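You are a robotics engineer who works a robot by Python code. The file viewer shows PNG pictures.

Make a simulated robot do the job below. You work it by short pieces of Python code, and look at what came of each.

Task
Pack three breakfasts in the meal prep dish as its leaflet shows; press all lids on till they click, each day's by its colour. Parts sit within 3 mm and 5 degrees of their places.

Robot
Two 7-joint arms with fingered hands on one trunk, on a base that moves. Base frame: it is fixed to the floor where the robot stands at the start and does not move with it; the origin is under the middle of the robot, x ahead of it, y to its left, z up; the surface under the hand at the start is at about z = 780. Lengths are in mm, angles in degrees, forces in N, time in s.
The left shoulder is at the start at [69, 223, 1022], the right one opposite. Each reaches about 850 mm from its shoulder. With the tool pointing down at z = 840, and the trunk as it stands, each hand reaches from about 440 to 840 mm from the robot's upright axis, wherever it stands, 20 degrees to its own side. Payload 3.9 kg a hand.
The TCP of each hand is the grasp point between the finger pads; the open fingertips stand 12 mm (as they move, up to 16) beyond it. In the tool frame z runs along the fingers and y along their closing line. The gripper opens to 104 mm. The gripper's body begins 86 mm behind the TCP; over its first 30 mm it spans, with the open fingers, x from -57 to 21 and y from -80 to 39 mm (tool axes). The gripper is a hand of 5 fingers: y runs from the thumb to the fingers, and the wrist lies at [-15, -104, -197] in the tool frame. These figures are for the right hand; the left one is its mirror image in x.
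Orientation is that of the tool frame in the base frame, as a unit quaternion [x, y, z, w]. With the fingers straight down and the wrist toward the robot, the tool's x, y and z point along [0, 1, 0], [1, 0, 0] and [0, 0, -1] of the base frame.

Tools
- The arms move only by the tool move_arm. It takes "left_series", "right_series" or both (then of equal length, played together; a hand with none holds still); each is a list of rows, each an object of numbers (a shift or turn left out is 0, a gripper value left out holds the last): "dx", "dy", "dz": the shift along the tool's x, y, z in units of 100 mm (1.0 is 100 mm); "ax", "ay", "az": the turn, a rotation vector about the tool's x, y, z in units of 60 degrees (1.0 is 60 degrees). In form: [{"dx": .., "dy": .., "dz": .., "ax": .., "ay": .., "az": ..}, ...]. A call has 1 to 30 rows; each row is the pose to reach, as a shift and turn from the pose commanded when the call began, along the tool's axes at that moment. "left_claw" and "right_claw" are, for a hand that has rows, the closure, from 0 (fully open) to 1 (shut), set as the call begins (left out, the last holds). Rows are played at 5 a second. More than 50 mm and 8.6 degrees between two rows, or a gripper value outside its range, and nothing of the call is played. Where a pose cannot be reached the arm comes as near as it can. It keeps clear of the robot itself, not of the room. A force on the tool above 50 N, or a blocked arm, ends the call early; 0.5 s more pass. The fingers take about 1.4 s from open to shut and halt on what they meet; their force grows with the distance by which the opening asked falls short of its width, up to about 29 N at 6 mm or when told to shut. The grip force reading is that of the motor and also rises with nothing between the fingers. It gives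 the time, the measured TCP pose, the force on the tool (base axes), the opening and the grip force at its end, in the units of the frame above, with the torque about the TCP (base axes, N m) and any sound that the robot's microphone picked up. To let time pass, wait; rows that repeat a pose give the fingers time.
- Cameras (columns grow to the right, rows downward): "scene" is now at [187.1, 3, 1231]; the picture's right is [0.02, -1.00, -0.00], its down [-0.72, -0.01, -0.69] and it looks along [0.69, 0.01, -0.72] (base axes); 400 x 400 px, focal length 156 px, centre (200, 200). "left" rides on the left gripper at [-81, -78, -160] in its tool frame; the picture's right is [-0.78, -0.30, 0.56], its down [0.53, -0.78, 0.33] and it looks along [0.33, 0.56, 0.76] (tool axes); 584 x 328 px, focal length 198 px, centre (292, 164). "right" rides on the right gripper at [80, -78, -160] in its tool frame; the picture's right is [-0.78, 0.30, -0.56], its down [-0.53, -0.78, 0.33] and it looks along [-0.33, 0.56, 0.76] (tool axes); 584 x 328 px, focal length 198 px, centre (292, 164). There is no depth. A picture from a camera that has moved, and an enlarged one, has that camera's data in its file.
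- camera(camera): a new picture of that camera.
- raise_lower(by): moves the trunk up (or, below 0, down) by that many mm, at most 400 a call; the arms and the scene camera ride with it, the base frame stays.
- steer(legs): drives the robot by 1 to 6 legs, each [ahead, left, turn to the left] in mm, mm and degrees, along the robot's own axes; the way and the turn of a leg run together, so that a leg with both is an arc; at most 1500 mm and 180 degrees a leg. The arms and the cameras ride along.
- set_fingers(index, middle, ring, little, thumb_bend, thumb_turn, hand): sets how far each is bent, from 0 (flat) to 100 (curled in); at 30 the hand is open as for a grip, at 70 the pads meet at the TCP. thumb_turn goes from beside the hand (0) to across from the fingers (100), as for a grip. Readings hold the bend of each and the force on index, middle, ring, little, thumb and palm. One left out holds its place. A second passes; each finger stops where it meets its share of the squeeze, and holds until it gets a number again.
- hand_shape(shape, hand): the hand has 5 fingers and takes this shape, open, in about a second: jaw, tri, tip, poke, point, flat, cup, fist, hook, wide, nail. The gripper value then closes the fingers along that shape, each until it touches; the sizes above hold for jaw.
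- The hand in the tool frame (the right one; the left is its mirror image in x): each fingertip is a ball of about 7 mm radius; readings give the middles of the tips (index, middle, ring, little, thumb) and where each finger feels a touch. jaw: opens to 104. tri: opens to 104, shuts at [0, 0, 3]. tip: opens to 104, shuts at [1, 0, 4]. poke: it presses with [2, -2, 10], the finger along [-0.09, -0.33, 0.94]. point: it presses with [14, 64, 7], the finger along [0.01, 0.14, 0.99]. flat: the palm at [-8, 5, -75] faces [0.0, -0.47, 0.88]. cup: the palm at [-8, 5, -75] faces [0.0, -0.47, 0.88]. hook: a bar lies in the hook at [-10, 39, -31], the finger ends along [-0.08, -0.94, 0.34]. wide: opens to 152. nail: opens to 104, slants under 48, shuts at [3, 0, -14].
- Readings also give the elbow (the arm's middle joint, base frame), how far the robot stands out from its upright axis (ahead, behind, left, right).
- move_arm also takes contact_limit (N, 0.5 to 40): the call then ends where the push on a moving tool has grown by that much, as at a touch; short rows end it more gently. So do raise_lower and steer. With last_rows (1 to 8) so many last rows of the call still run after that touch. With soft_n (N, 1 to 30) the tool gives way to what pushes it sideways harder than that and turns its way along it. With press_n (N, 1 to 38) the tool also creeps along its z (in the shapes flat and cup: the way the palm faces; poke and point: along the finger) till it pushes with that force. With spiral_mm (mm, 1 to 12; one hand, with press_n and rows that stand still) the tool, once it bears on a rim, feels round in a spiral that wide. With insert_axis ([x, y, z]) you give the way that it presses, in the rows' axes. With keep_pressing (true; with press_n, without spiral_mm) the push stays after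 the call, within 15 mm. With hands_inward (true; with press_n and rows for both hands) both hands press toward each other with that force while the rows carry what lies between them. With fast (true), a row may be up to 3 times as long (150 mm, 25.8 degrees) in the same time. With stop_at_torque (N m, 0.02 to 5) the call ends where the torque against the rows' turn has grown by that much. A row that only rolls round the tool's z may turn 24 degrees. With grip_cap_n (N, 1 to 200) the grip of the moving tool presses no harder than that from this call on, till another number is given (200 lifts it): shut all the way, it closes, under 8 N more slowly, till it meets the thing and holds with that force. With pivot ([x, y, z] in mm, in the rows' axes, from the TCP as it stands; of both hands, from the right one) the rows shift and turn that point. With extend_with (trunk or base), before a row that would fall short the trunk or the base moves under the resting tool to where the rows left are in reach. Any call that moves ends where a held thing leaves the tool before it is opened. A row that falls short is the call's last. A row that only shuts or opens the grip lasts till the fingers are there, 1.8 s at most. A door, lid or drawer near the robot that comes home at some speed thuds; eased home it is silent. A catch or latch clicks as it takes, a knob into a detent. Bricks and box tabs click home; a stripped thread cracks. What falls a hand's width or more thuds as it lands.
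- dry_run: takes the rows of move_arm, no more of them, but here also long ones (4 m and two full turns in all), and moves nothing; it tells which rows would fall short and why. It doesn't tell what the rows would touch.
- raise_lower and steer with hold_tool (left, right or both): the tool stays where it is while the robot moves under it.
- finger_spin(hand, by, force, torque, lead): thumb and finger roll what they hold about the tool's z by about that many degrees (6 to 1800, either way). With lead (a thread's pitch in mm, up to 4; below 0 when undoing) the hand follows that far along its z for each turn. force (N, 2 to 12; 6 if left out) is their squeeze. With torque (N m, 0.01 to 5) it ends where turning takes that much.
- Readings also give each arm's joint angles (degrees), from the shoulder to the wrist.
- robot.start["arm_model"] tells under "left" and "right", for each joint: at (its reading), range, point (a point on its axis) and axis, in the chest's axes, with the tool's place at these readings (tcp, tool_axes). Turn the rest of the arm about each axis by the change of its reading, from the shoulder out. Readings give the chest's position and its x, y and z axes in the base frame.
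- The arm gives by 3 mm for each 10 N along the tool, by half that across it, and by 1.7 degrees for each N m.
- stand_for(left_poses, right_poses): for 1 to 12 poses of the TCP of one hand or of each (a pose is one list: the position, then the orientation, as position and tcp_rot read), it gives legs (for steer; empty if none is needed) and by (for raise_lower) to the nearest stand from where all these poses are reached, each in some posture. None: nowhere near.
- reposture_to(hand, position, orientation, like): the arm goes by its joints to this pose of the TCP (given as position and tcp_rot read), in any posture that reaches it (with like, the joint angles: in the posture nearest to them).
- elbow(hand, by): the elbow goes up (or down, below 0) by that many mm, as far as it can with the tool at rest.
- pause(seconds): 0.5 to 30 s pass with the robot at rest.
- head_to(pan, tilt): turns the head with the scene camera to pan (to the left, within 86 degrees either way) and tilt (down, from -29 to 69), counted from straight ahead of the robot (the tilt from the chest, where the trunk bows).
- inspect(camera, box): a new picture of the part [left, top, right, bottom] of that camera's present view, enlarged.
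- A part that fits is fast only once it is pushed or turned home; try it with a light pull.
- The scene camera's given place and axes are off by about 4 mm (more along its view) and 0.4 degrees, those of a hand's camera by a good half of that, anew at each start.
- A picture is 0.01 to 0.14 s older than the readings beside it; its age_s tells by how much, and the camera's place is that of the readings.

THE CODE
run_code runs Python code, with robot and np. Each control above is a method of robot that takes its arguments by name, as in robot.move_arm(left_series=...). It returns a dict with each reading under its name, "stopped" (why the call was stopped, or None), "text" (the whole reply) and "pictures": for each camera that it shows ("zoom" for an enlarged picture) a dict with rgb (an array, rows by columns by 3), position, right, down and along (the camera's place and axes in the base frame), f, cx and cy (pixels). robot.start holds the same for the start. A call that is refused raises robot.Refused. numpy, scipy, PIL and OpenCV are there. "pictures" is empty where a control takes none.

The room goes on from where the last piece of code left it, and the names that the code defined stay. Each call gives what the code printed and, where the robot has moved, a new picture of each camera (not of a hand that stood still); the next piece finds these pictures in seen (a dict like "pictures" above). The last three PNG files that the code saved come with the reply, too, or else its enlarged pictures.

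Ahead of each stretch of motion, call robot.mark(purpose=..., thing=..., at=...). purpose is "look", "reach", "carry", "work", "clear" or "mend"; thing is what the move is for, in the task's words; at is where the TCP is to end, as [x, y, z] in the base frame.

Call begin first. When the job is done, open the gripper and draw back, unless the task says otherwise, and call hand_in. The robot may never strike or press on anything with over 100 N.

Request:
begin()

```text
The code runs in /workdir/runs/start0.
time_s: 0.0
left_position: [512.3, 354.0, 1090.4]
left_tcp_rot: [0.708, 0.707, -0.001, 0.0]
left_ft_force: [0.2, 0.3, 0.2]
left_moment: [-0.01, 0.01, 0.01]
left_finger_gap: 103.9
left_gripper_force: 0.0
left_shape: jaw
left_bend: [30.0, 30.0, 30.0, 30.0, 30.0, 97.0]
left_finger forces: [0.0, 0.1, 0.0, 0.1, 0.0, 0.1]
left_fingertips: [[-5.3, 57.9, 2.4], [10.9, 58.5, 3.9], [27.9, 60.0, -0.6], [42.6, 56.6, -18.6], [-0.1, -59.5, 2.0]]
left_joint angles: [101.9, 52.9, -33.9, 95.6, 69.0, -115.3, 27.1]
left_elbow: [277.4, 478.8, 1042.4]
right_position: [580.1, -113.7, 1076.5]
right_tcp_rot: [0.707, 0.707, -0.001, 0.0]
right_ft_force: [0.0, 0.1, -0.3]
right_moment: [-0.03, -0.01, 0.0]
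right_finger_gap: 103.4
right_gripper_force: 0.1
right_shape: jaw
right_bend: [30.0, 30.0, 30.0, 30.0, 30.0, 97.0]
right_finger forces: [0.0, 0.1, 0.1, 0.1, 0.0, 0.0]
right_fingertips: [[6.0, 58.6, 3.4], [-11.1, 59.0, 4.6], [-27.8, 58.8, -0.5], [-43.0, 56.5, -18.6], [-0.1, -59.2, 2.0]]
right_joint angles: [116.3, 26.4, -63.2, 86.8, -111.7, 104.1, -127.2]
right_elbow: [358.2, -353.2, 1106.5]
trunk travel left (down, up): [-150.0, 241.0]
robot x, y, heading: [2.0, -1.2, 0.1]
stands out: [656.0, 431.0, 557.0, 430.0]
chest position: [32.4, 0.5, 1030.0]
chest axes: [[0.9781, -0.0002, -0.2083], [0.0, 1.0, -0.001], [0.2083, 0.001, 0.9781]]
head pan, tilt: [1.1, 34.3]
at 0 s; pictures: scene, right, left
```

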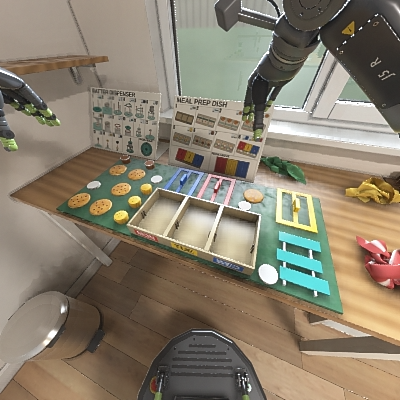

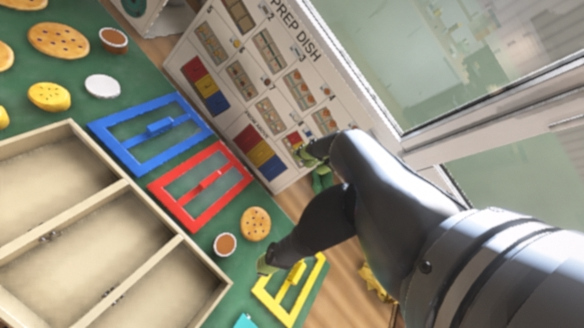

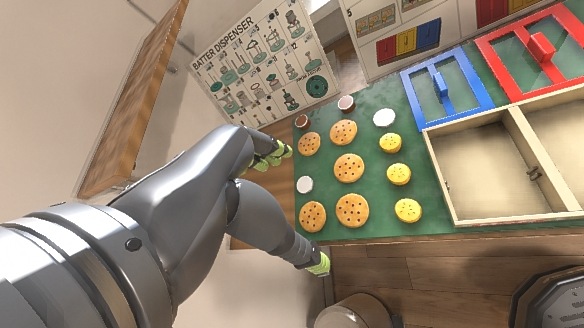

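```python
from PIL import Image
import os
def save(p,name,scale=1):
    im=Image.fromarray(p['rgb'])
    if scale!=1: im=im.resize((int(im.width*scale),int(im.height*scale)),Image.LANCZOS)
    im.save(name)
print(robot.start.keys())
r=robot.inspect(camera='scene',box=[165,90,275,190])
print(r['text']); p=r['pictures']['zoom']; print({k:(v if k!='rgb' else v.shape) for k,v in p.items()})
save(p,'a.png',2)
r=robot.inspect(camera='scene',box=[50,140,180,240]);save(r['pictures']['zoom'],'b.png',2)
r=robot.inspect(camera='scene',box=[210,170,350,320]);save(r['pictures']['zoom'],'c.png',2)
```

```text
dict_keys(['stopped', 'text', 'time_s', 'left_position', 'left_tcp_rot', 'left_ft_force', 'left_moment', 'left_finger_gap', 'left_gripper_force', 'left_shape', 'left_bend', 'left_finger forces', 'left_fingertips', 'left_joint angles', 'left_elbow', 'right_position', 'right_tcp_rot', 'right_ft_force', 'right_moment', 'right_finger_gap', 'right_gripper_force', 'right_shape', 'right_bend', 'right_finger forces', 'right_fingertips', 'right_joint angles', 'right_elbow', 'trunk travel left (down, up)', 'robot x, y, heading', 'stands out', 'chest position', 'chest axes', 'head pan, tilt', 'pictures', 'arm_model'])
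3.64 times; it has an f, cx and cy of its own
{'position': array([ 187.1,    3. , 1231. ]), 'right': array([ 0.0187, -0.9998, -0.003 ]), 'down': array([-0.7233, -0.0115, -0.6904]), 'along': array([ 0.6903,  0.015 , -0.7234]), 'f': 567.5, 'cx': 127.3, 'cy': 418.2, 'age_s': 0.052, 'rgb': (400, 400, 3)}
at 0 s; pictures: a.png, b.png, c.png
```

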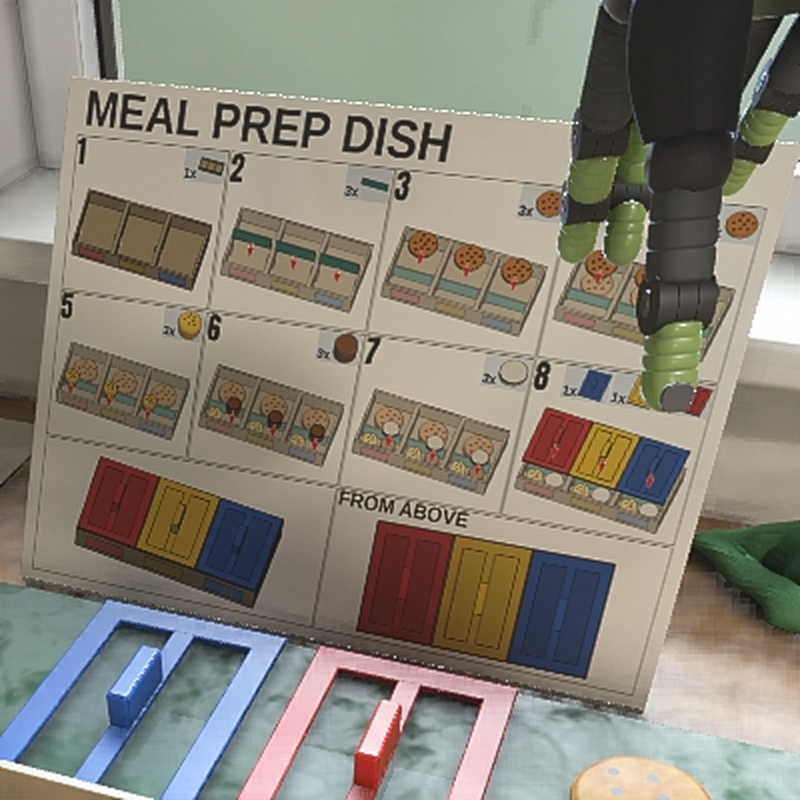

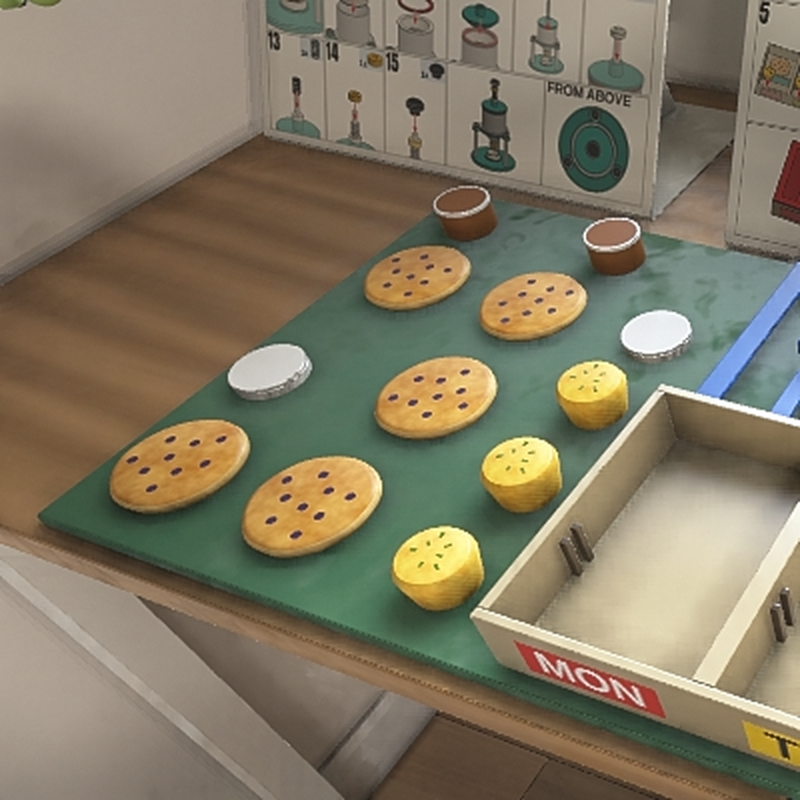

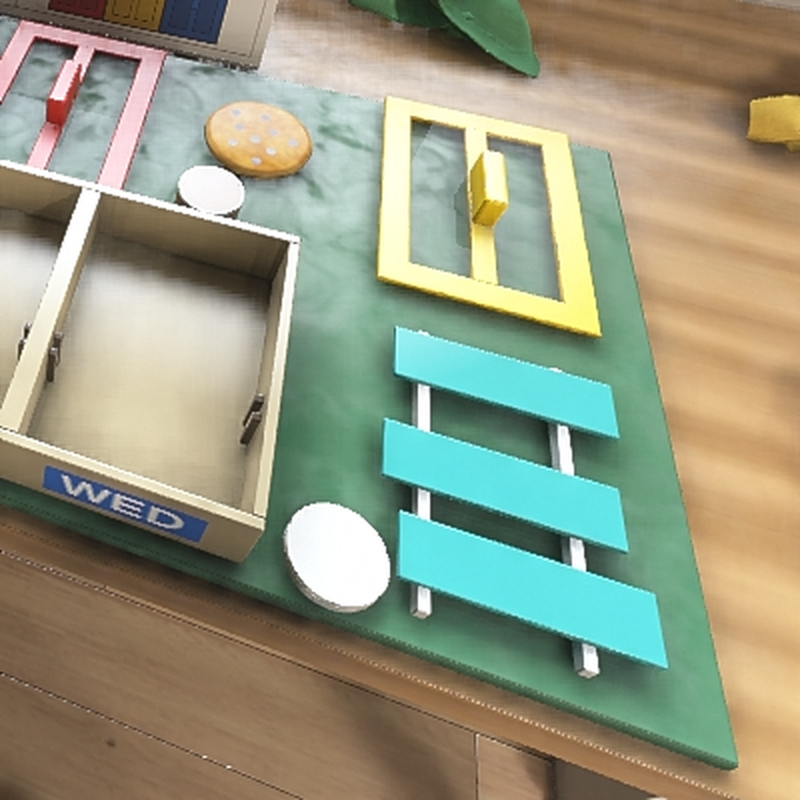

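```python
def zoom(cam,box,name,scale=2):
    r=robot.inspect(camera=cam,box=list(box)); p=r['pictures']['zoom']; save(p,name,scale); return p
zoom('scene',[172,105,222,155],'a.png',2.5)
zoom('scene',[212,110,262,160],'b.png',2.5)
zoom('right',[170,0,370,200],'c.png',2.5)
```

```text
at 0 s; pictures: a.png, b.png, c.png
```

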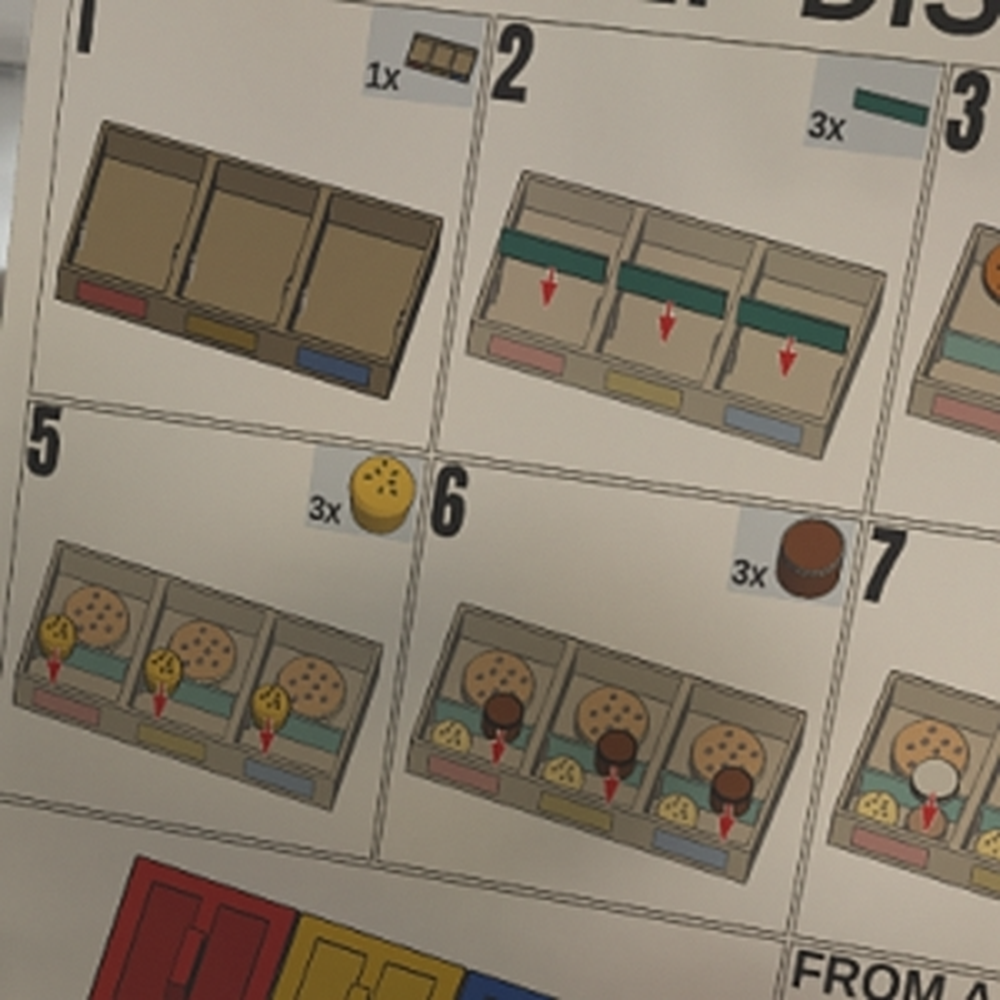

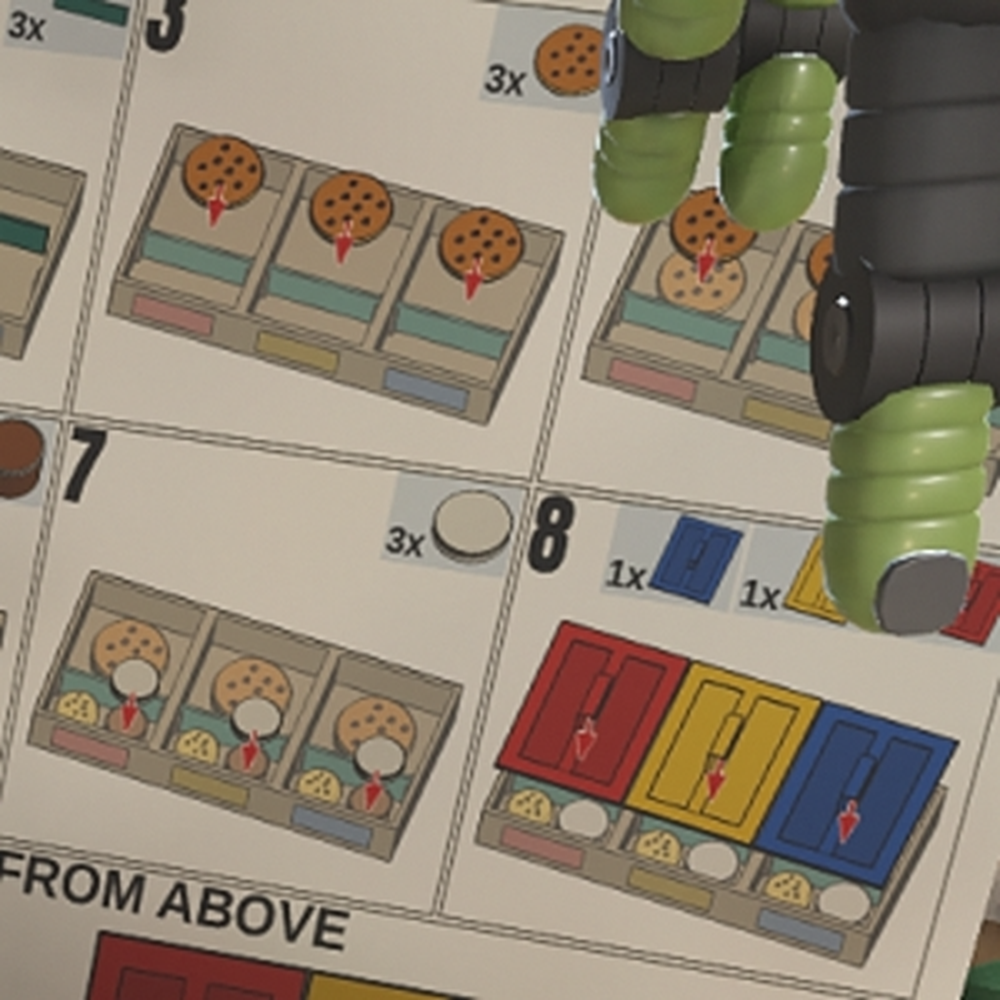

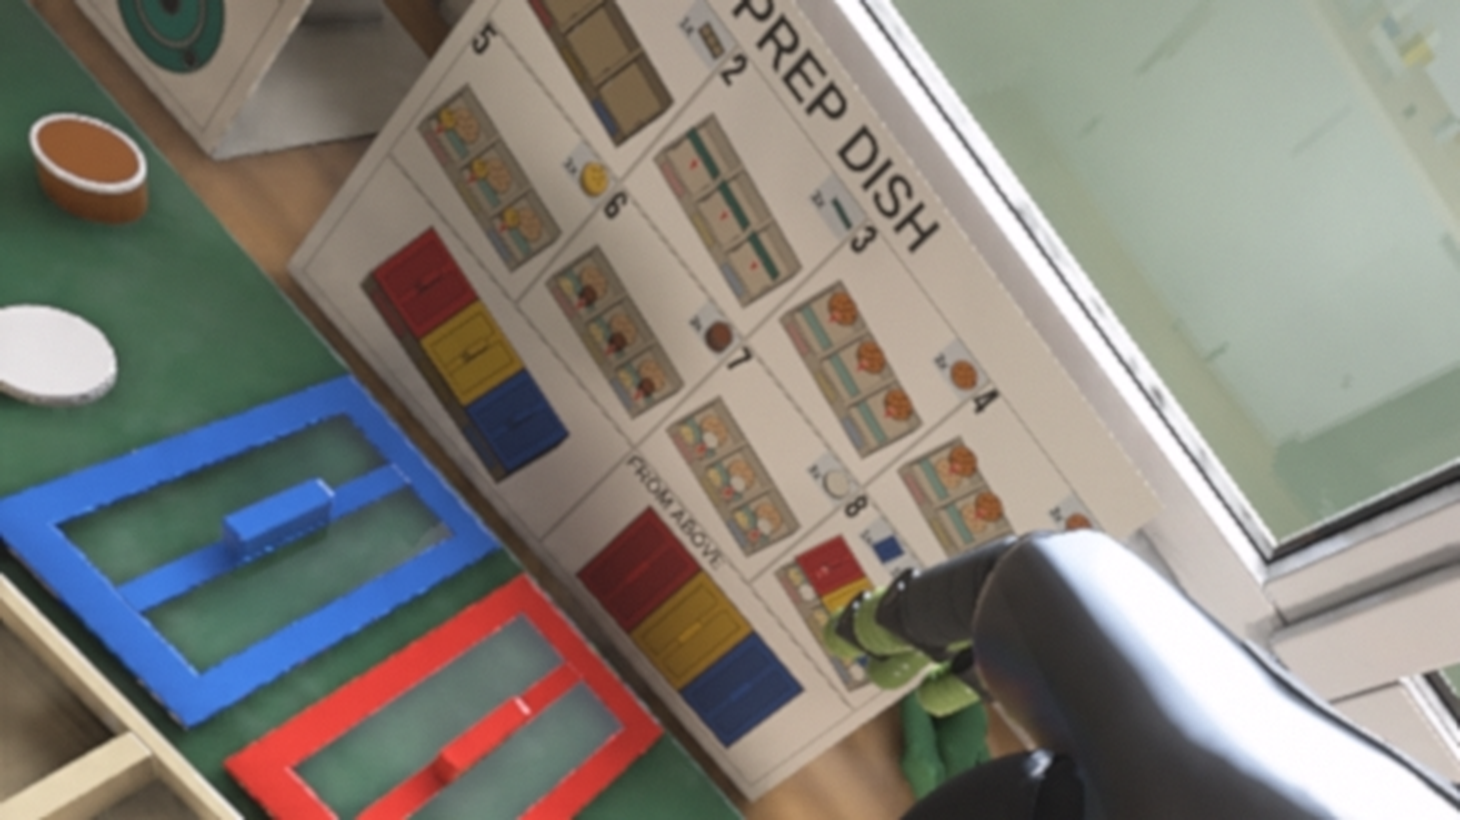

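```python
import cv2, pickle
from scipy.spatial.transform import Rotation as R
def ray(p,u,v):
    d=p['along']+p['right']*(u-p['cx'])/p['f']+p['down']*(v-p['cy'])/p['f']
    return d/np.linalg.norm(d)
def hit(p,u,v,z):
    d=ray(p,u,v); o=p['position']; return o+d*(z-o[2])/d[2]
def proj(p,X):
    X=np.asarray(X,float); d=X-p['position']
    M=np.array([p['right'],p['down'],p['along']]).T
    c=d@np.linalg.inv(M).T
    return np.stack([p['cx']+p['f']*c[...,0]/c[...,2],p['cy']+p['f']*c[...,1]/c[...,2]],-1)
def mosaic(cam,box=None,k=6):
    full=robot.camera(camera=cam)['pictures'][cam]
    H,W=full['rgb'].shape[:2]
    if box is None: box=[0,0,W,H]
    l,t,r_,b=box
    tw,th=W/k,H/k
    tw=int(np.ceil(tw)); th=int(np.ceil(tw*H/W))
    out=np.zeros(((b-t)*k,(r_-l)*k,3),np.float32); wt=np.zeros(out.shape[:2],np.float32)
    P=dict(full); P['f']=full['f']*k; P['cx']=(full['cx']-l)*k; P['cy']=(full['cy']-t)*k
    xs=list(range(l,max(l+1,r_-tw),tw-4))+[max(l,r_-tw)]; ys=list(range(t,max(t+1,b-th),th-4))+[max(t,b-th)]
    for x in sorted(set(xs)):
        for y in sorted(set(ys)):
            x=min(x,W-tw); y=min(y,H-th)
            z=robot.inspect(camera=cam,box=[x,y,x+tw,y+th])['pictures']['zoom']
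            s=P['f']/z['f']
            A=np.array([[s,0,P['cx']-s*z['cx']+0.5*s-0.5],[0,s,P['cy']-s*z['cy']+0.5*s-0.5]])
            h,w=z['rgb'].shape[:2]
            wy=np.minimum(np.arange(h)+1,h-np.arange(h)).clip(0,20)[:,None]; wx=np.minimum(np.arange(w)+1,w-np.arange(w)).clip(0,20)[None,:]
            ww=(wy*wx).astype(np.float32)
            im=cv2.warpAffine(z['rgb'].astype(np.float32),A,(out.shape[1],out.shape[0]),borderMode=cv2.BORDER_REPLICATE)
            w2=cv2.warpAffine(ww,A,(out.shape[1],out.shape[0]))
            out+=im*w2[...,None]; wt+=w2
    P['rgb']=(out/np.maximum(wt,1e-3)[...,None]).clip(0,255).astype(np.uint8)
    return P
import time
t=time.time()
S0=mosaic('scene',[40,130,360,330]); print(time.time()-t)
L0=mosaic('left',[270,0,584,260]); print(time.time()-t)
R0=mosaic('right',[0,0,340,328]); print(time.time()-t)
save(S0,'a.png'); save(L0,'b.png'); save(R0,'c.png')
for p in (S0,L0,R0): print({k:(v if k!='rgb' else v.shape) for k,v in p.items()})
```

```text
17.409446239471436
34.2904109954834
59.83714985847473
{'position': array([ 187.1,    3. , 1231. ]), 'right': array([ 0.0187, -0.9998, -0.003 ]), 'down': array([-0.7233, -0.0115, -0.6904]), 'along': array([ 0.6903,  0.015 , -0.7234]), 'f': 936.5999999999999, 'cx': 960.0, 'cy': 420.0, 'age_s': 0.052, 'rgb': (1200, 1920, 3)}
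{'position': array([ 433.4,  275. , 1249.6]), 'right': array([-0.2968, -0.7773, -0.5548]), 'down': array([-0.778 ,  0.5337, -0.3314]), 'along': array([ 0.5537,  0.3332, -0.7632]), 'f': 1188.6, 'cx': 132.0, 'cy': 984.0, 'age_s': 0.05, 'rgb': (1560, 1884, 3)}
{'position': array([ 500.9,  -33.1, 1236.2]), 'right': array([ 0.2972, -0.7743,  0.5586]), 'down': array([-0.7763, -0.5366, -0.3308]), 'along': array([ 0.5559, -0.3353, -0.7606]), 'f': 1188.6, 'cx': 1752.0, 'cy': 984.0, 'age_s': 0.055, 'rgb': (1968, 2040, 3)}
at 0 s; pictures: a.png, b.png
```

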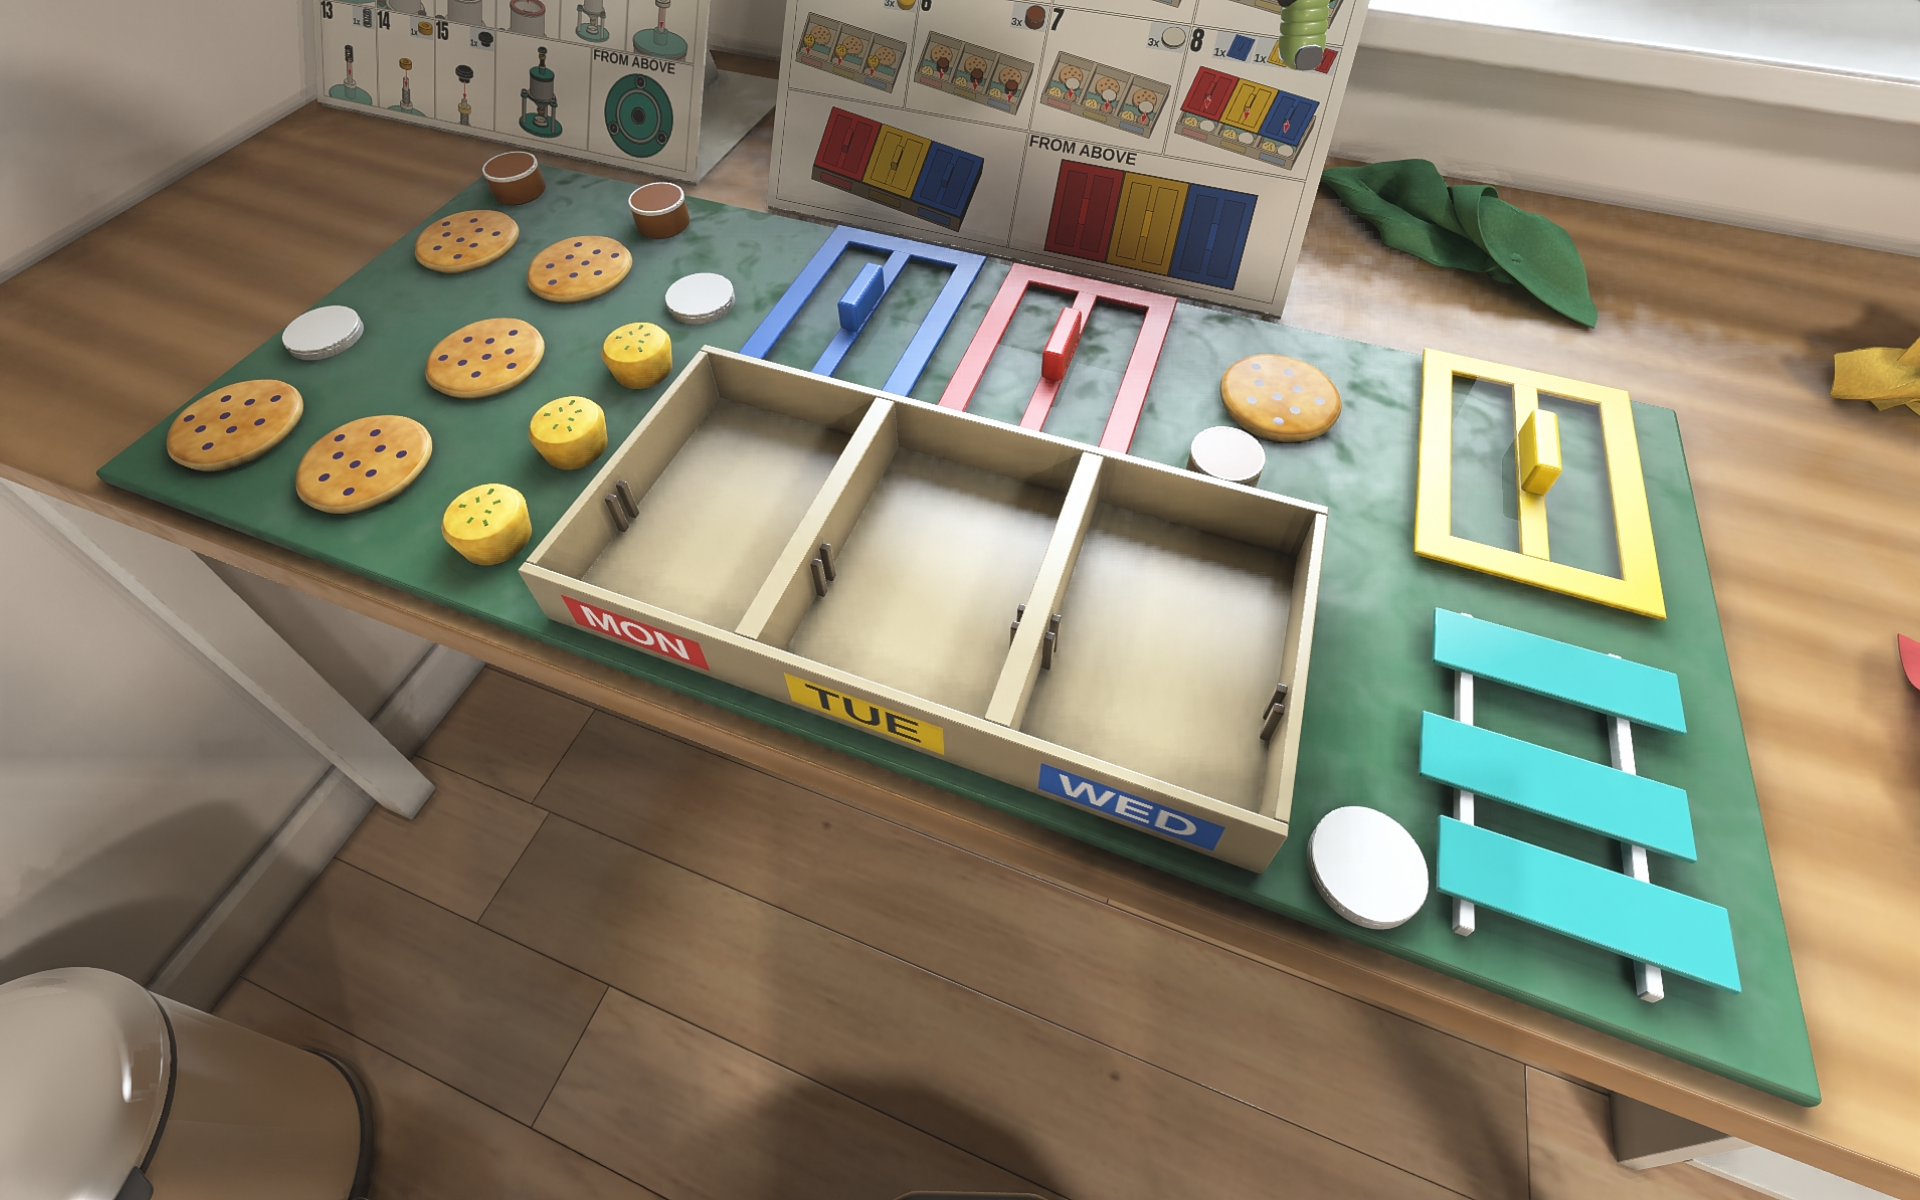

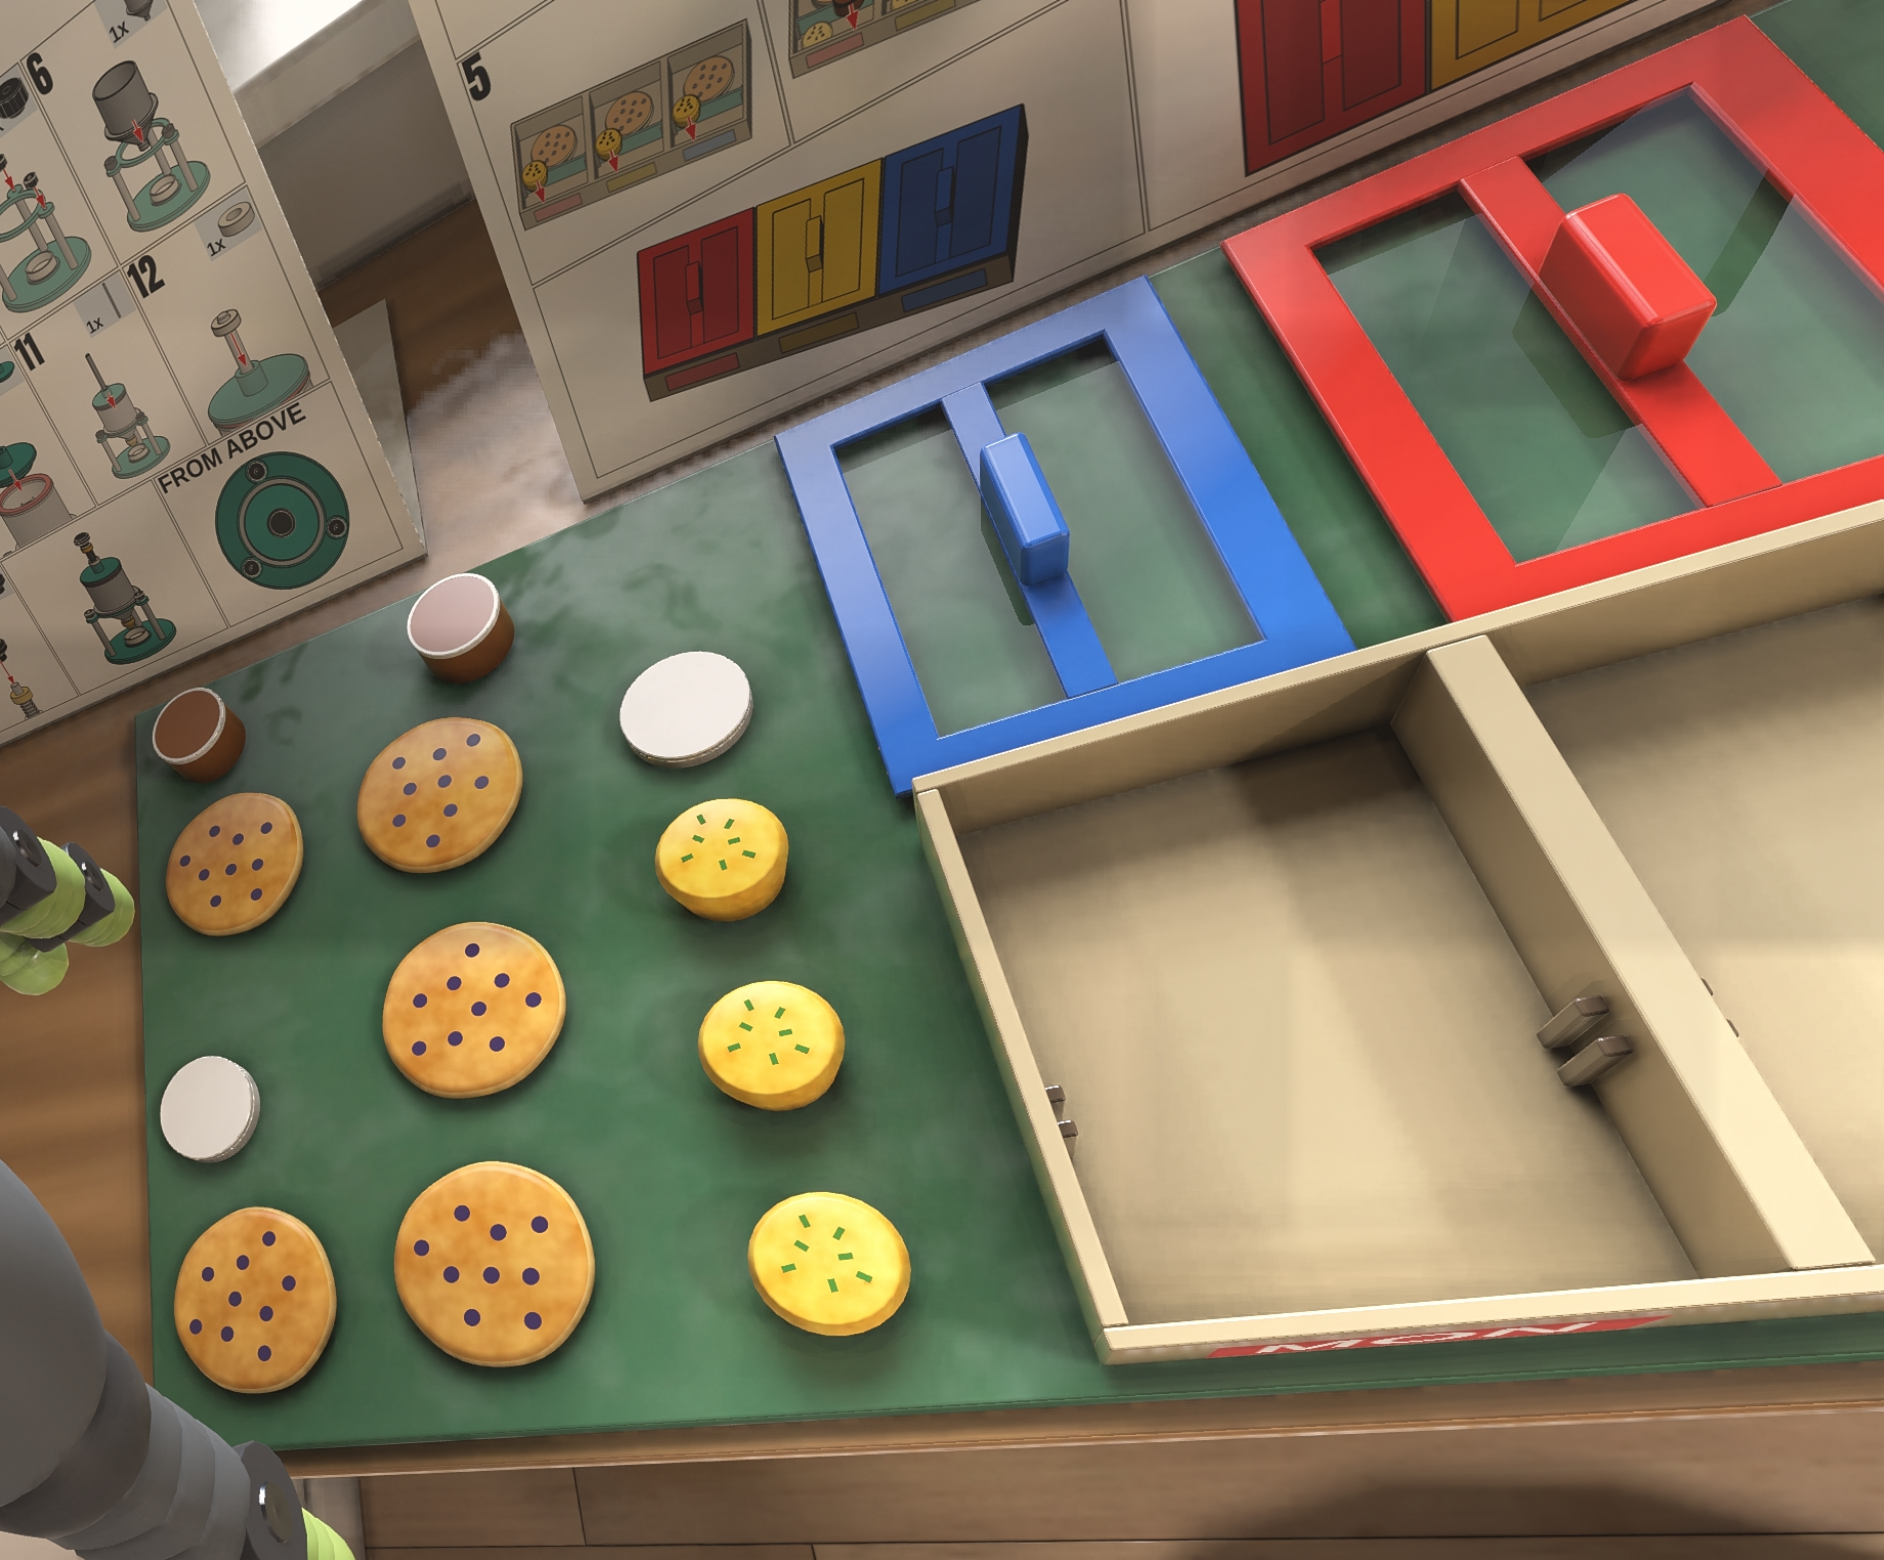

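```python
pickle.dump((S0,L0,R0),open('m0.pkl','wb'))
Image.fromarray(R0['rgb']).crop((0,0,1900,1968)).save('a.png')
print(robot.start['arm_model'])
```

```text
{'left': {'at': [101.88, 52.9, -33.89, 95.56, 69.03, -115.32, 27.14], 'range': [[-66.0, 170.0], [-23.0, 147.0], [-147.0, 147.0], [2.0, 144.0], [-164.0, 164.0], [-115.0, 115.0], [-172.0, 172.0]], 'point': [[37.2, 152.5, 0.4], [37.2, 222.0, 0.5], [95.2, 300.4, 12.9], [235.7, 476.6, 60.0], [267.6, 451.8, 150.2], [309.5, 366.9, 332.7], [351.1, 366.9, 296.7]], 'axis': [[0.0002, -1.0, -0.001], [-0.2084, -0.001, 0.978], [-0.5898, -0.7976, -0.1265], [0.7639, -0.5001, -0.4079], [-0.2036, 0.4129, -0.8877], [-0.2985, -0.8897, -0.3454], [-0.7558, -0.0007, 0.6548]], 'slides': [False, False, False, False, False, False, False], 'tcp': [453.0, 352.1, 161.7], 'tool_axes': [[-0.0003, 1.0, 0.0007], [0.9778, 0.0001, 0.2095], [0.2095, 0.0008, -0.9778]]}, 'right': {'at': [116.32, 26.43, -63.16, 86.76, -111.7, 104.13, -127.19], 'range': [[-66.0, 170.0], [-23.0, 147.0], [-147.0, 147.0], [2.0, 144.0], [-164.0, 164.0], [-115.0, 115.0], [-172.0, 172.0]], 'point': [[37.3, -154.6, 0.1], [37.3, -224.1, 0.0], [116.1, -267.9, 39.2], [303.0, -354.0, 142.3], [338.1, -289.1, 208.0], [379.1, -130.4, 332.1], [420.7, -130.3, 296.1]], 'axis': [[0.0002, -1.0, -0.001], [0.4457, 0.001, -0.8952], [0.8017, -0.4453, 0.3987], [-0.5775, -0.4052, 0.7087], [0.1992, 0.772, 0.6036], [-0.522, 0.6049, -0.6013], [0.7556, 0.001, -0.655]], 'slides': [False, False, False, False, False, False, False], 'tcp': [522.5, -115.1, 161.1], 'tool_axes': [[-0.0004, 1.0, 0.001], [0.9779, 0.0002, 0.2093], [0.2093, 0.0011, -0.9779]]}}
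at 0 s; pictures: a.png
```

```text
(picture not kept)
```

```python
def tri(obs):
    A=np.zeros((3,3)); b=np.zeros(3)
    for p,u,v in obs:
        d=ray(p,u,v); M=np.eye(3)-np.outer(d,d); A+=M; b+=M@p['position']
    X=np.linalg.solve(A,b)
    return X,[round(float(np.linalg.norm(np.cross(X-p['position'],ray(p,u,v)))),1) for p,u,v in obs]
np.set_printoptions(precision=1,suppress=True,linewidth=160)
k=1900/1892
pts={
'dishFL':[(S0,705,346),(L0,914,779),(R0,421*k,708*k)],
'dishFR':[(S0,1328,510),(R0,1393*k,1692*k)],
'dishNL':[(S0,519,568),(L0,1106,1350)],
'wall1far_l':[(S0,878,398),(L0,1428,653),(R0,739*k,1067*k)],
'wall1far_r':[(S0,894,402),(L0,1486,636),(R0,769*k,1097*k)],
'wall2far_l':[(S0,1086,452),(R0,1071*k,1400*k)],
'wall2far_r':[(S0,1103,457),(R0,1096*k,1426*k)],
'wall1near_l':[(S0,736,632),(L0,1795,1268)],
'wall1near_r':[(S0,755,639),(L0,1874,1261)],
'blueFL':[(S0,838,225),(L0,776,436),(R0,1060*k,547*k)],
'blueFR':[(S0,985,256),(L0,1146,276),(R0,1275*k,793*k)],
'redFL':[(S0,1013,263),(L0,1223,243),(R0,1315*k,838*k)],
'redFR':[(S0,1177,298),(L0,1746,15),(R0,1516*k,1068*k)],
'yelNL':[(S0,1415,553),(R0,1504*k,1737*k)],
'div3FL':[(S0,1436,608),(R0,1451*k,1872*k)],
'pk_c':[(S0,581,265),(L0,444,781),(R0,379*k,248*k)],
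'cup2':[(S0,656,196),(L0,453,615),(R0,678*k,223*k)],
'cup3':[(S0,1227,453),(R0,1345*k,1461*k)],
'cap2':[(S0,699,295),(L0,685,704),(R0,613*k,513*k)],
'matFL':[(S0,497,165),(L0,136,717)],
}
for n,o in pts.items(): print(n,*tri(o))
```

```text
dishFL [624.3 170.3 835.6] [3.0, 0.5, 3.0]
dishFR [ 501.  -185.9  835.6] [0.4, 0.4]
dishNL [455.4 231.7 838.1] [0.2, 0.2]
wall1far_l [579.3  59.  835.9] [2.0, 1.3, 2.1]
wall1far_r [575.5  48.8 836.8] [2.1, 1.2, 2.3]
wall2far_l [538.  -60.7 838.5] [0.7, 0.7]
wall2far_r [534.5 -70.1 838.3] [0.9, 0.9]
wall1near_l [421.1 115.5 837.3] [0.2, 0.2]
wall1near_r [417.5 105.5 837.7] [0.4, 0.4]
blueFL [803.8 109.7 802. ] [3.2, 1.3, 3.4]
blueFR [762.3  -4.7 804.2] [2.4, 1.8, 2.3]
redFL [756.  -26.  802.8] [2.5, 1.8, 2.6]
redFR [ 715.1 -141.2  804.1] [1.9, 1.9, 1.5]
yelNL [ 500.3 -244.1  798.7] [0.9, 0.9]
div3FL [ 461.9 -241.1  802.9] [1.3, 1.3]
pk_c [754.2 296.  799.6] [5.1, 1.1, 4.4]
cup2 [814.2 251.5 819.4] [4.1, 1.2, 4.3]
cup3 [ 554.6 -145.2  820.5] [0.1, 0.1]
cap2 [718.6 201.4 800.4] [3.0, 0.2, 3.2]
matFL [898.3 413.4 802.8] [4.9, 4.9]
at 0 s; pictures: none, as the robot has not moved
```

```python
from scipy import ndimage as ndi
def berries(p):
    im=p['rgb'].astype(float)
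    r,g,b=im[...,0],im[...,1],im[...,2]
    # orange surround
    org=(r>150)&(r-b>60)&(g>0.5*r)&(g<0.83*r)
    org=ndi.binary_opening(org,iterations=1)
    fill=ndi.binary_fill_holes(org)
    holes=fill&~org
    lab,n=ndi.label(holes); out=[]
    for i,sl in enumerate(ndi.find_objects(lab)):
        m=lab[sl]==i+1
        if 20<m.sum()<700:
            c=im[sl][m].mean(0)
            if c[2]>c[1]*0.9:
                yy,xx=np.nonzero(m); out.append((xx.mean()+sl[1].start+0.5,yy.mean()+sl[0].start+0.5))
    return np.array(out)
B={n:berries(p) for n,p in dict(S=S0,L=L0,R=R0).items()}
W={n:np.array([hit(p,u,v,799) for u,v in B[n]]) for n,p in dict(S=S0,L=L0,R=R0).items()}
import matplotlib; matplotlib.use('Agg'); import matplotlib.pyplot as plt
plt.figure(figsize=(12,9))
for n,c in zip('SLR','rgb'): plt.plot(-W[n][:,1],W[n][:,0],c+'.',label=n); print(n,len(W[n]))
plt.axis('equal'); plt.grid(); plt.legend(); plt.savefig('a.png',dpi=90); plt.close()
```

```text
Traceback (most recent call last):
  File "code6", line 21, in <module>
    import matplotlib; matplotlib.use('Agg'); import matplotlib.pyplot as plt
    ^^^^^^^^^^^^^^^^^
ModuleNotFoundError: No module named 'matplotlib'
at 0 s; pictures: none, as the robot has not moved
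```

```python
TH=np.radians(-19.1)
def rect(p,z,xr,yr,s=3,th=0,org=(0,0),grid=50,lab=True):
    # top view; rows: -a (a ahead), cols: -b (b left); frame rotated by th about org
    a=xr[1]-(np.arange(int((xr[1]-xr[0])*s))+0.5)/s; b=yr[1]-(np.arange(int((yr[1]-yr[0])*s))+0.5)/s
    A,Bb=np.meshgrid(a,b,indexing='ij')
    X=np.stack([org[0]+A*np.cos(th)-Bb*np.sin(th),org[1]+A*np.sin(th)+Bb*np.cos(th),np.full_like(A,z)],-1)
    uv=proj(p,X)-0.5
    im=cv2.remap(p['rgb'],uv[...,0].astype(np.float32),uv[...,1].astype(np.float32),cv2.INTER_CUBIC)
    if grid:
        ov=im.copy()
        for g in np.arange(np.ceil(xr[0]/grid)*grid,xr[1]+1e-6,grid):
            y=int(round((xr[1]-g)*s)); cv2.line(ov,(0,y),(im.shape[1],y),(255,0,255),1)
        for g in np.arange(np.ceil(yr[0]/grid)*grid,yr[1]+1e-6,grid):
            x=int(round((yr[1]-g)*s)); cv2.line(ov,(x,0),(x,im.shape[0]),(255,0,255),1)
        im=cv2.addWeighted(ov,0.35,im,0.65,0)
        for g in np.arange(np.ceil(xr[0]/grid)*grid,xr[1]+1e-6,grid):
            y=int(round((xr[1]-g)*s)); cv2.putText(im,'%d'%g,(2,y-2),0,0.45,(255,255,255),1,cv2.LINE_AA)
        for g in np.arange(np.ceil(yr[0]/grid)*grid,yr[1]+1e-6,grid):
            x=int(round((yr[1]-g)*s)); cv2.putText(im,'%d'%g,(x+2,12),0,0.45,(255,255,255),1,cv2.LINE_AA)
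    return im
def sv(im,name): Image.fromarray(im).save(name)
im=rect(S0,799,(200,1000),(-520,620),1.5)
for n,c in zip('SLR',[(255,0,0),(0,255,0),(0,0,255)]):
    print(n,len(W[n]))
    for x,y,_ in W[n]: cv2.circle(im,(int((620-y)*1.5),int((1000-x)*1.5)),2,c,-1)
sv(im,'a.png')
```

```text
S 41
L 42
R 18
at 0 s; pictures: a.png
```

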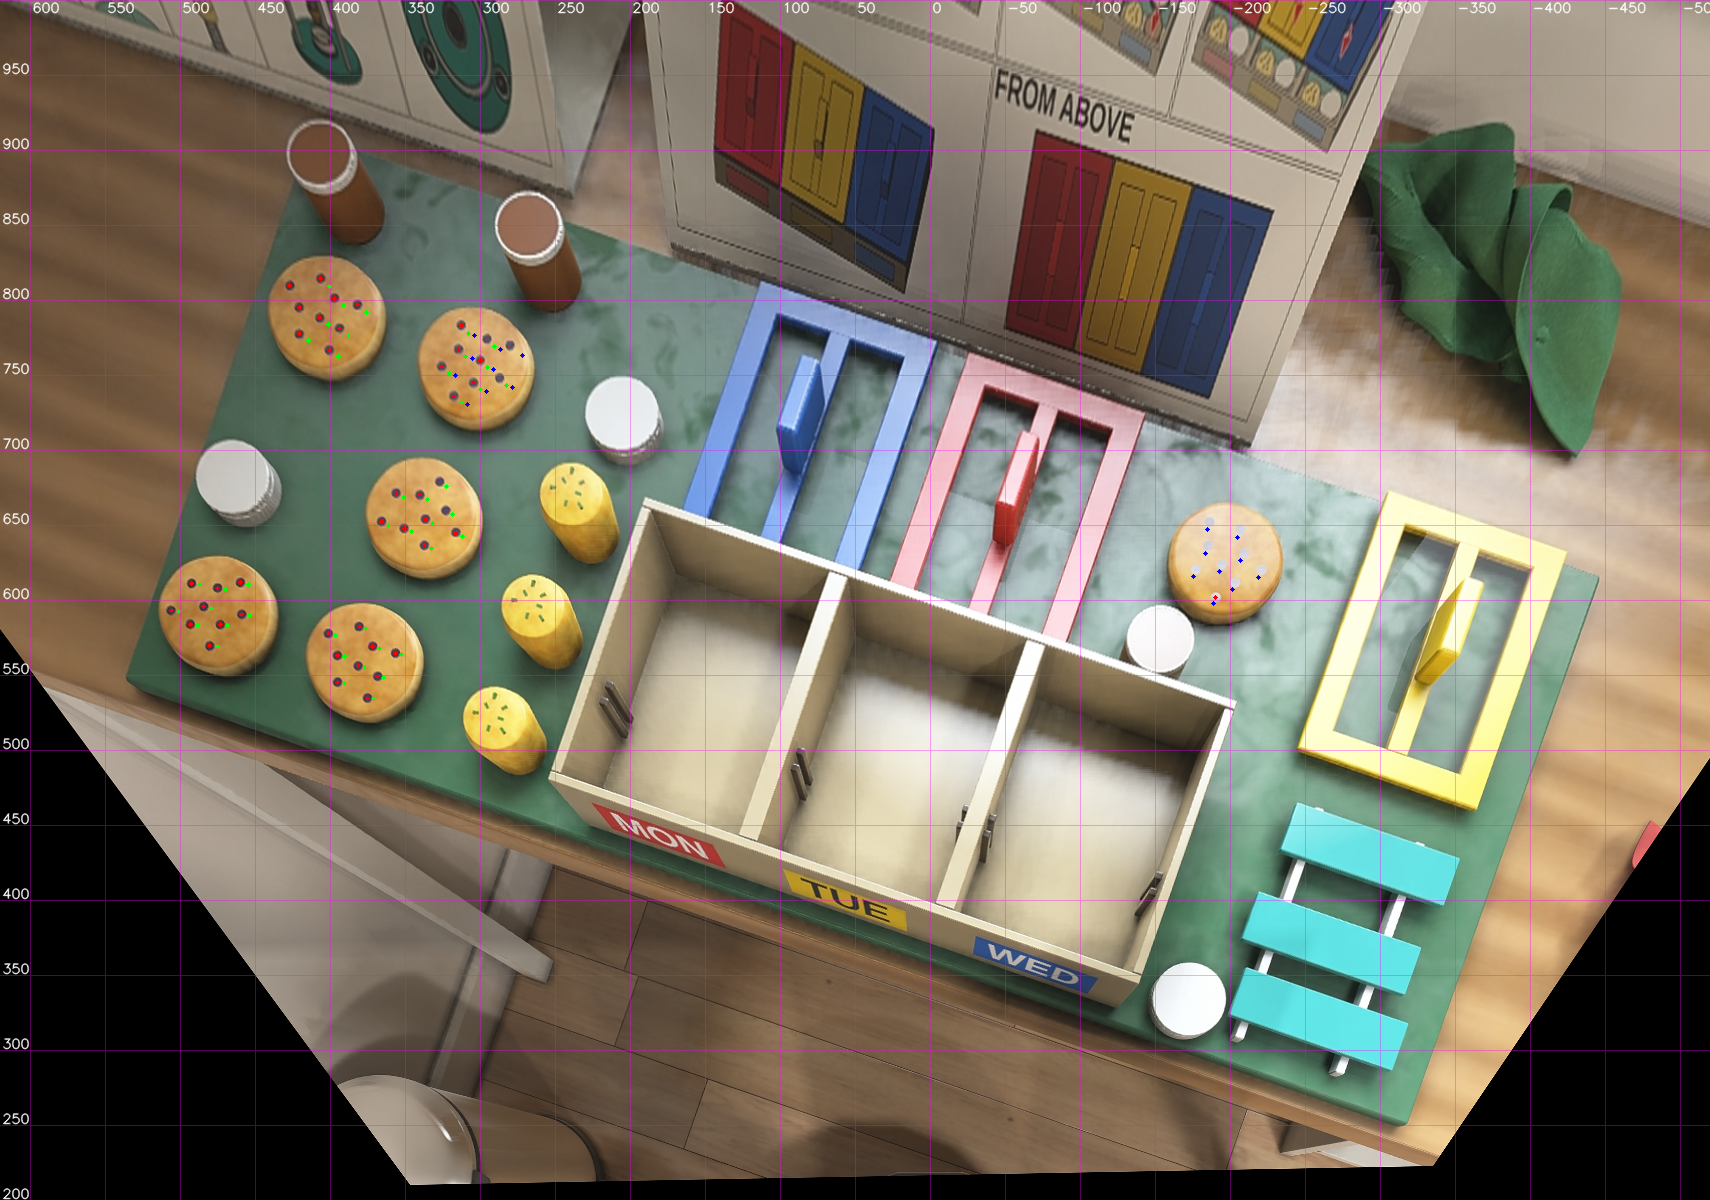

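```python
from scipy.optimize import least_squares
S0['cam']='scene';L0['cam']='left';R0['cam']='right'
CAL={c:np.zeros(6) for c in ('scene','left','right')}
def cor(p,cal=None):
    c=(cal or CAL)[p['cam']]
    M=np.array([p['right'],p['down'],p['along']]).T
    U,_,Vt=np.linalg.svd(M); M=U@Vt
    M2=M@R.from_rotvec(np.radians(c[3:])).as_matrix()
    q=dict(p); q['position']=p['position']+M@c[:3]; q['right'],q['down'],q['along']=M2.T
    return q
# match berries
OBS={}  # name -> list of (pic,u,v)
def match(A,Bp,off,tol=5):
    out={}
    for i,a in enumerate(A):
        d=np.linalg.norm(Bp[:,:2]+off-a[:2],axis=1); j=d.argmin()
        if d[j]<tol: out[i]=j
    return out
mLS=match(W['L'],W['S'],np.array([-3.5,-5]))
mLR=match(W['L'],W['R'],np.array([2,4]))
print(len(mLS),len(mLR))
for i in range(len(W['L'])):
    o=[(L0,*B['L'][i])]
    if i in mLS: o.append((S0,*B['S'][mLS[i]]))
    if i in mLR: o.append((R0,*B['R'][mLR[i]]))
    if len(o)>1: OBS['berry%d'%i]=o
# right pancake berries in scene: pale
cr=S0['rgb'][350:445,1215:1345]
sv(cv2.resize(cr,None,fx=8,fy=8,interpolation=cv2.INTER_CUBIC),'a.png')
im=cr.astype(float); m=(im[...,0]-im[...,2]<30)&(im[...,0]>150)
lab,n=ndi.label(m); sb=[]
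for i in range(1,n+1):
    yy,xx=np.nonzero(lab==i)
    if 25<len(yy)<120: sb.append((xx.mean()+1215.5,yy.mean()+350.5))
sb=np.array(sb); ws=np.array([hit(S0,u,v,799) for u,v in sb]); print(ws)
mm=match(W['R'],ws,np.array([-4,1.5]))
print(mm)
for i,j in mm.items(): OBS['berryR%d'%i]=[(R0,*B['R'][i]),(S0,*sb[j])]
for n,o in pts.items():
    if n not in('pk_c','matFL','cup2','cup3','cap2'): OBS[n]=o
```

```text
38 8
[[ 652.3 -186.5  799. ]
 [ 646.9 -207.1  799. ]
 [ 636.4 -185.3  799. ]
 [ 631.  -209.6  799. ]
 [ 623.7 -194.7  799. ]
 [ 620.2 -177.3  799. ]
 [ 620.2 -221.   799. ]
 [ 611.6 -203.3  799. ]
 [ 601.7 -190.6  799. ]]
{9: np.int64(0), 10: np.int64(2), 11: np.int64(1), 12: np.int64(5), 13: np.int64(3), 14: np.int64(4), 15: np.int64(6), 16: np.int64(7), 17: np.int64(8)}
at 0 s; pictures: a.png
```

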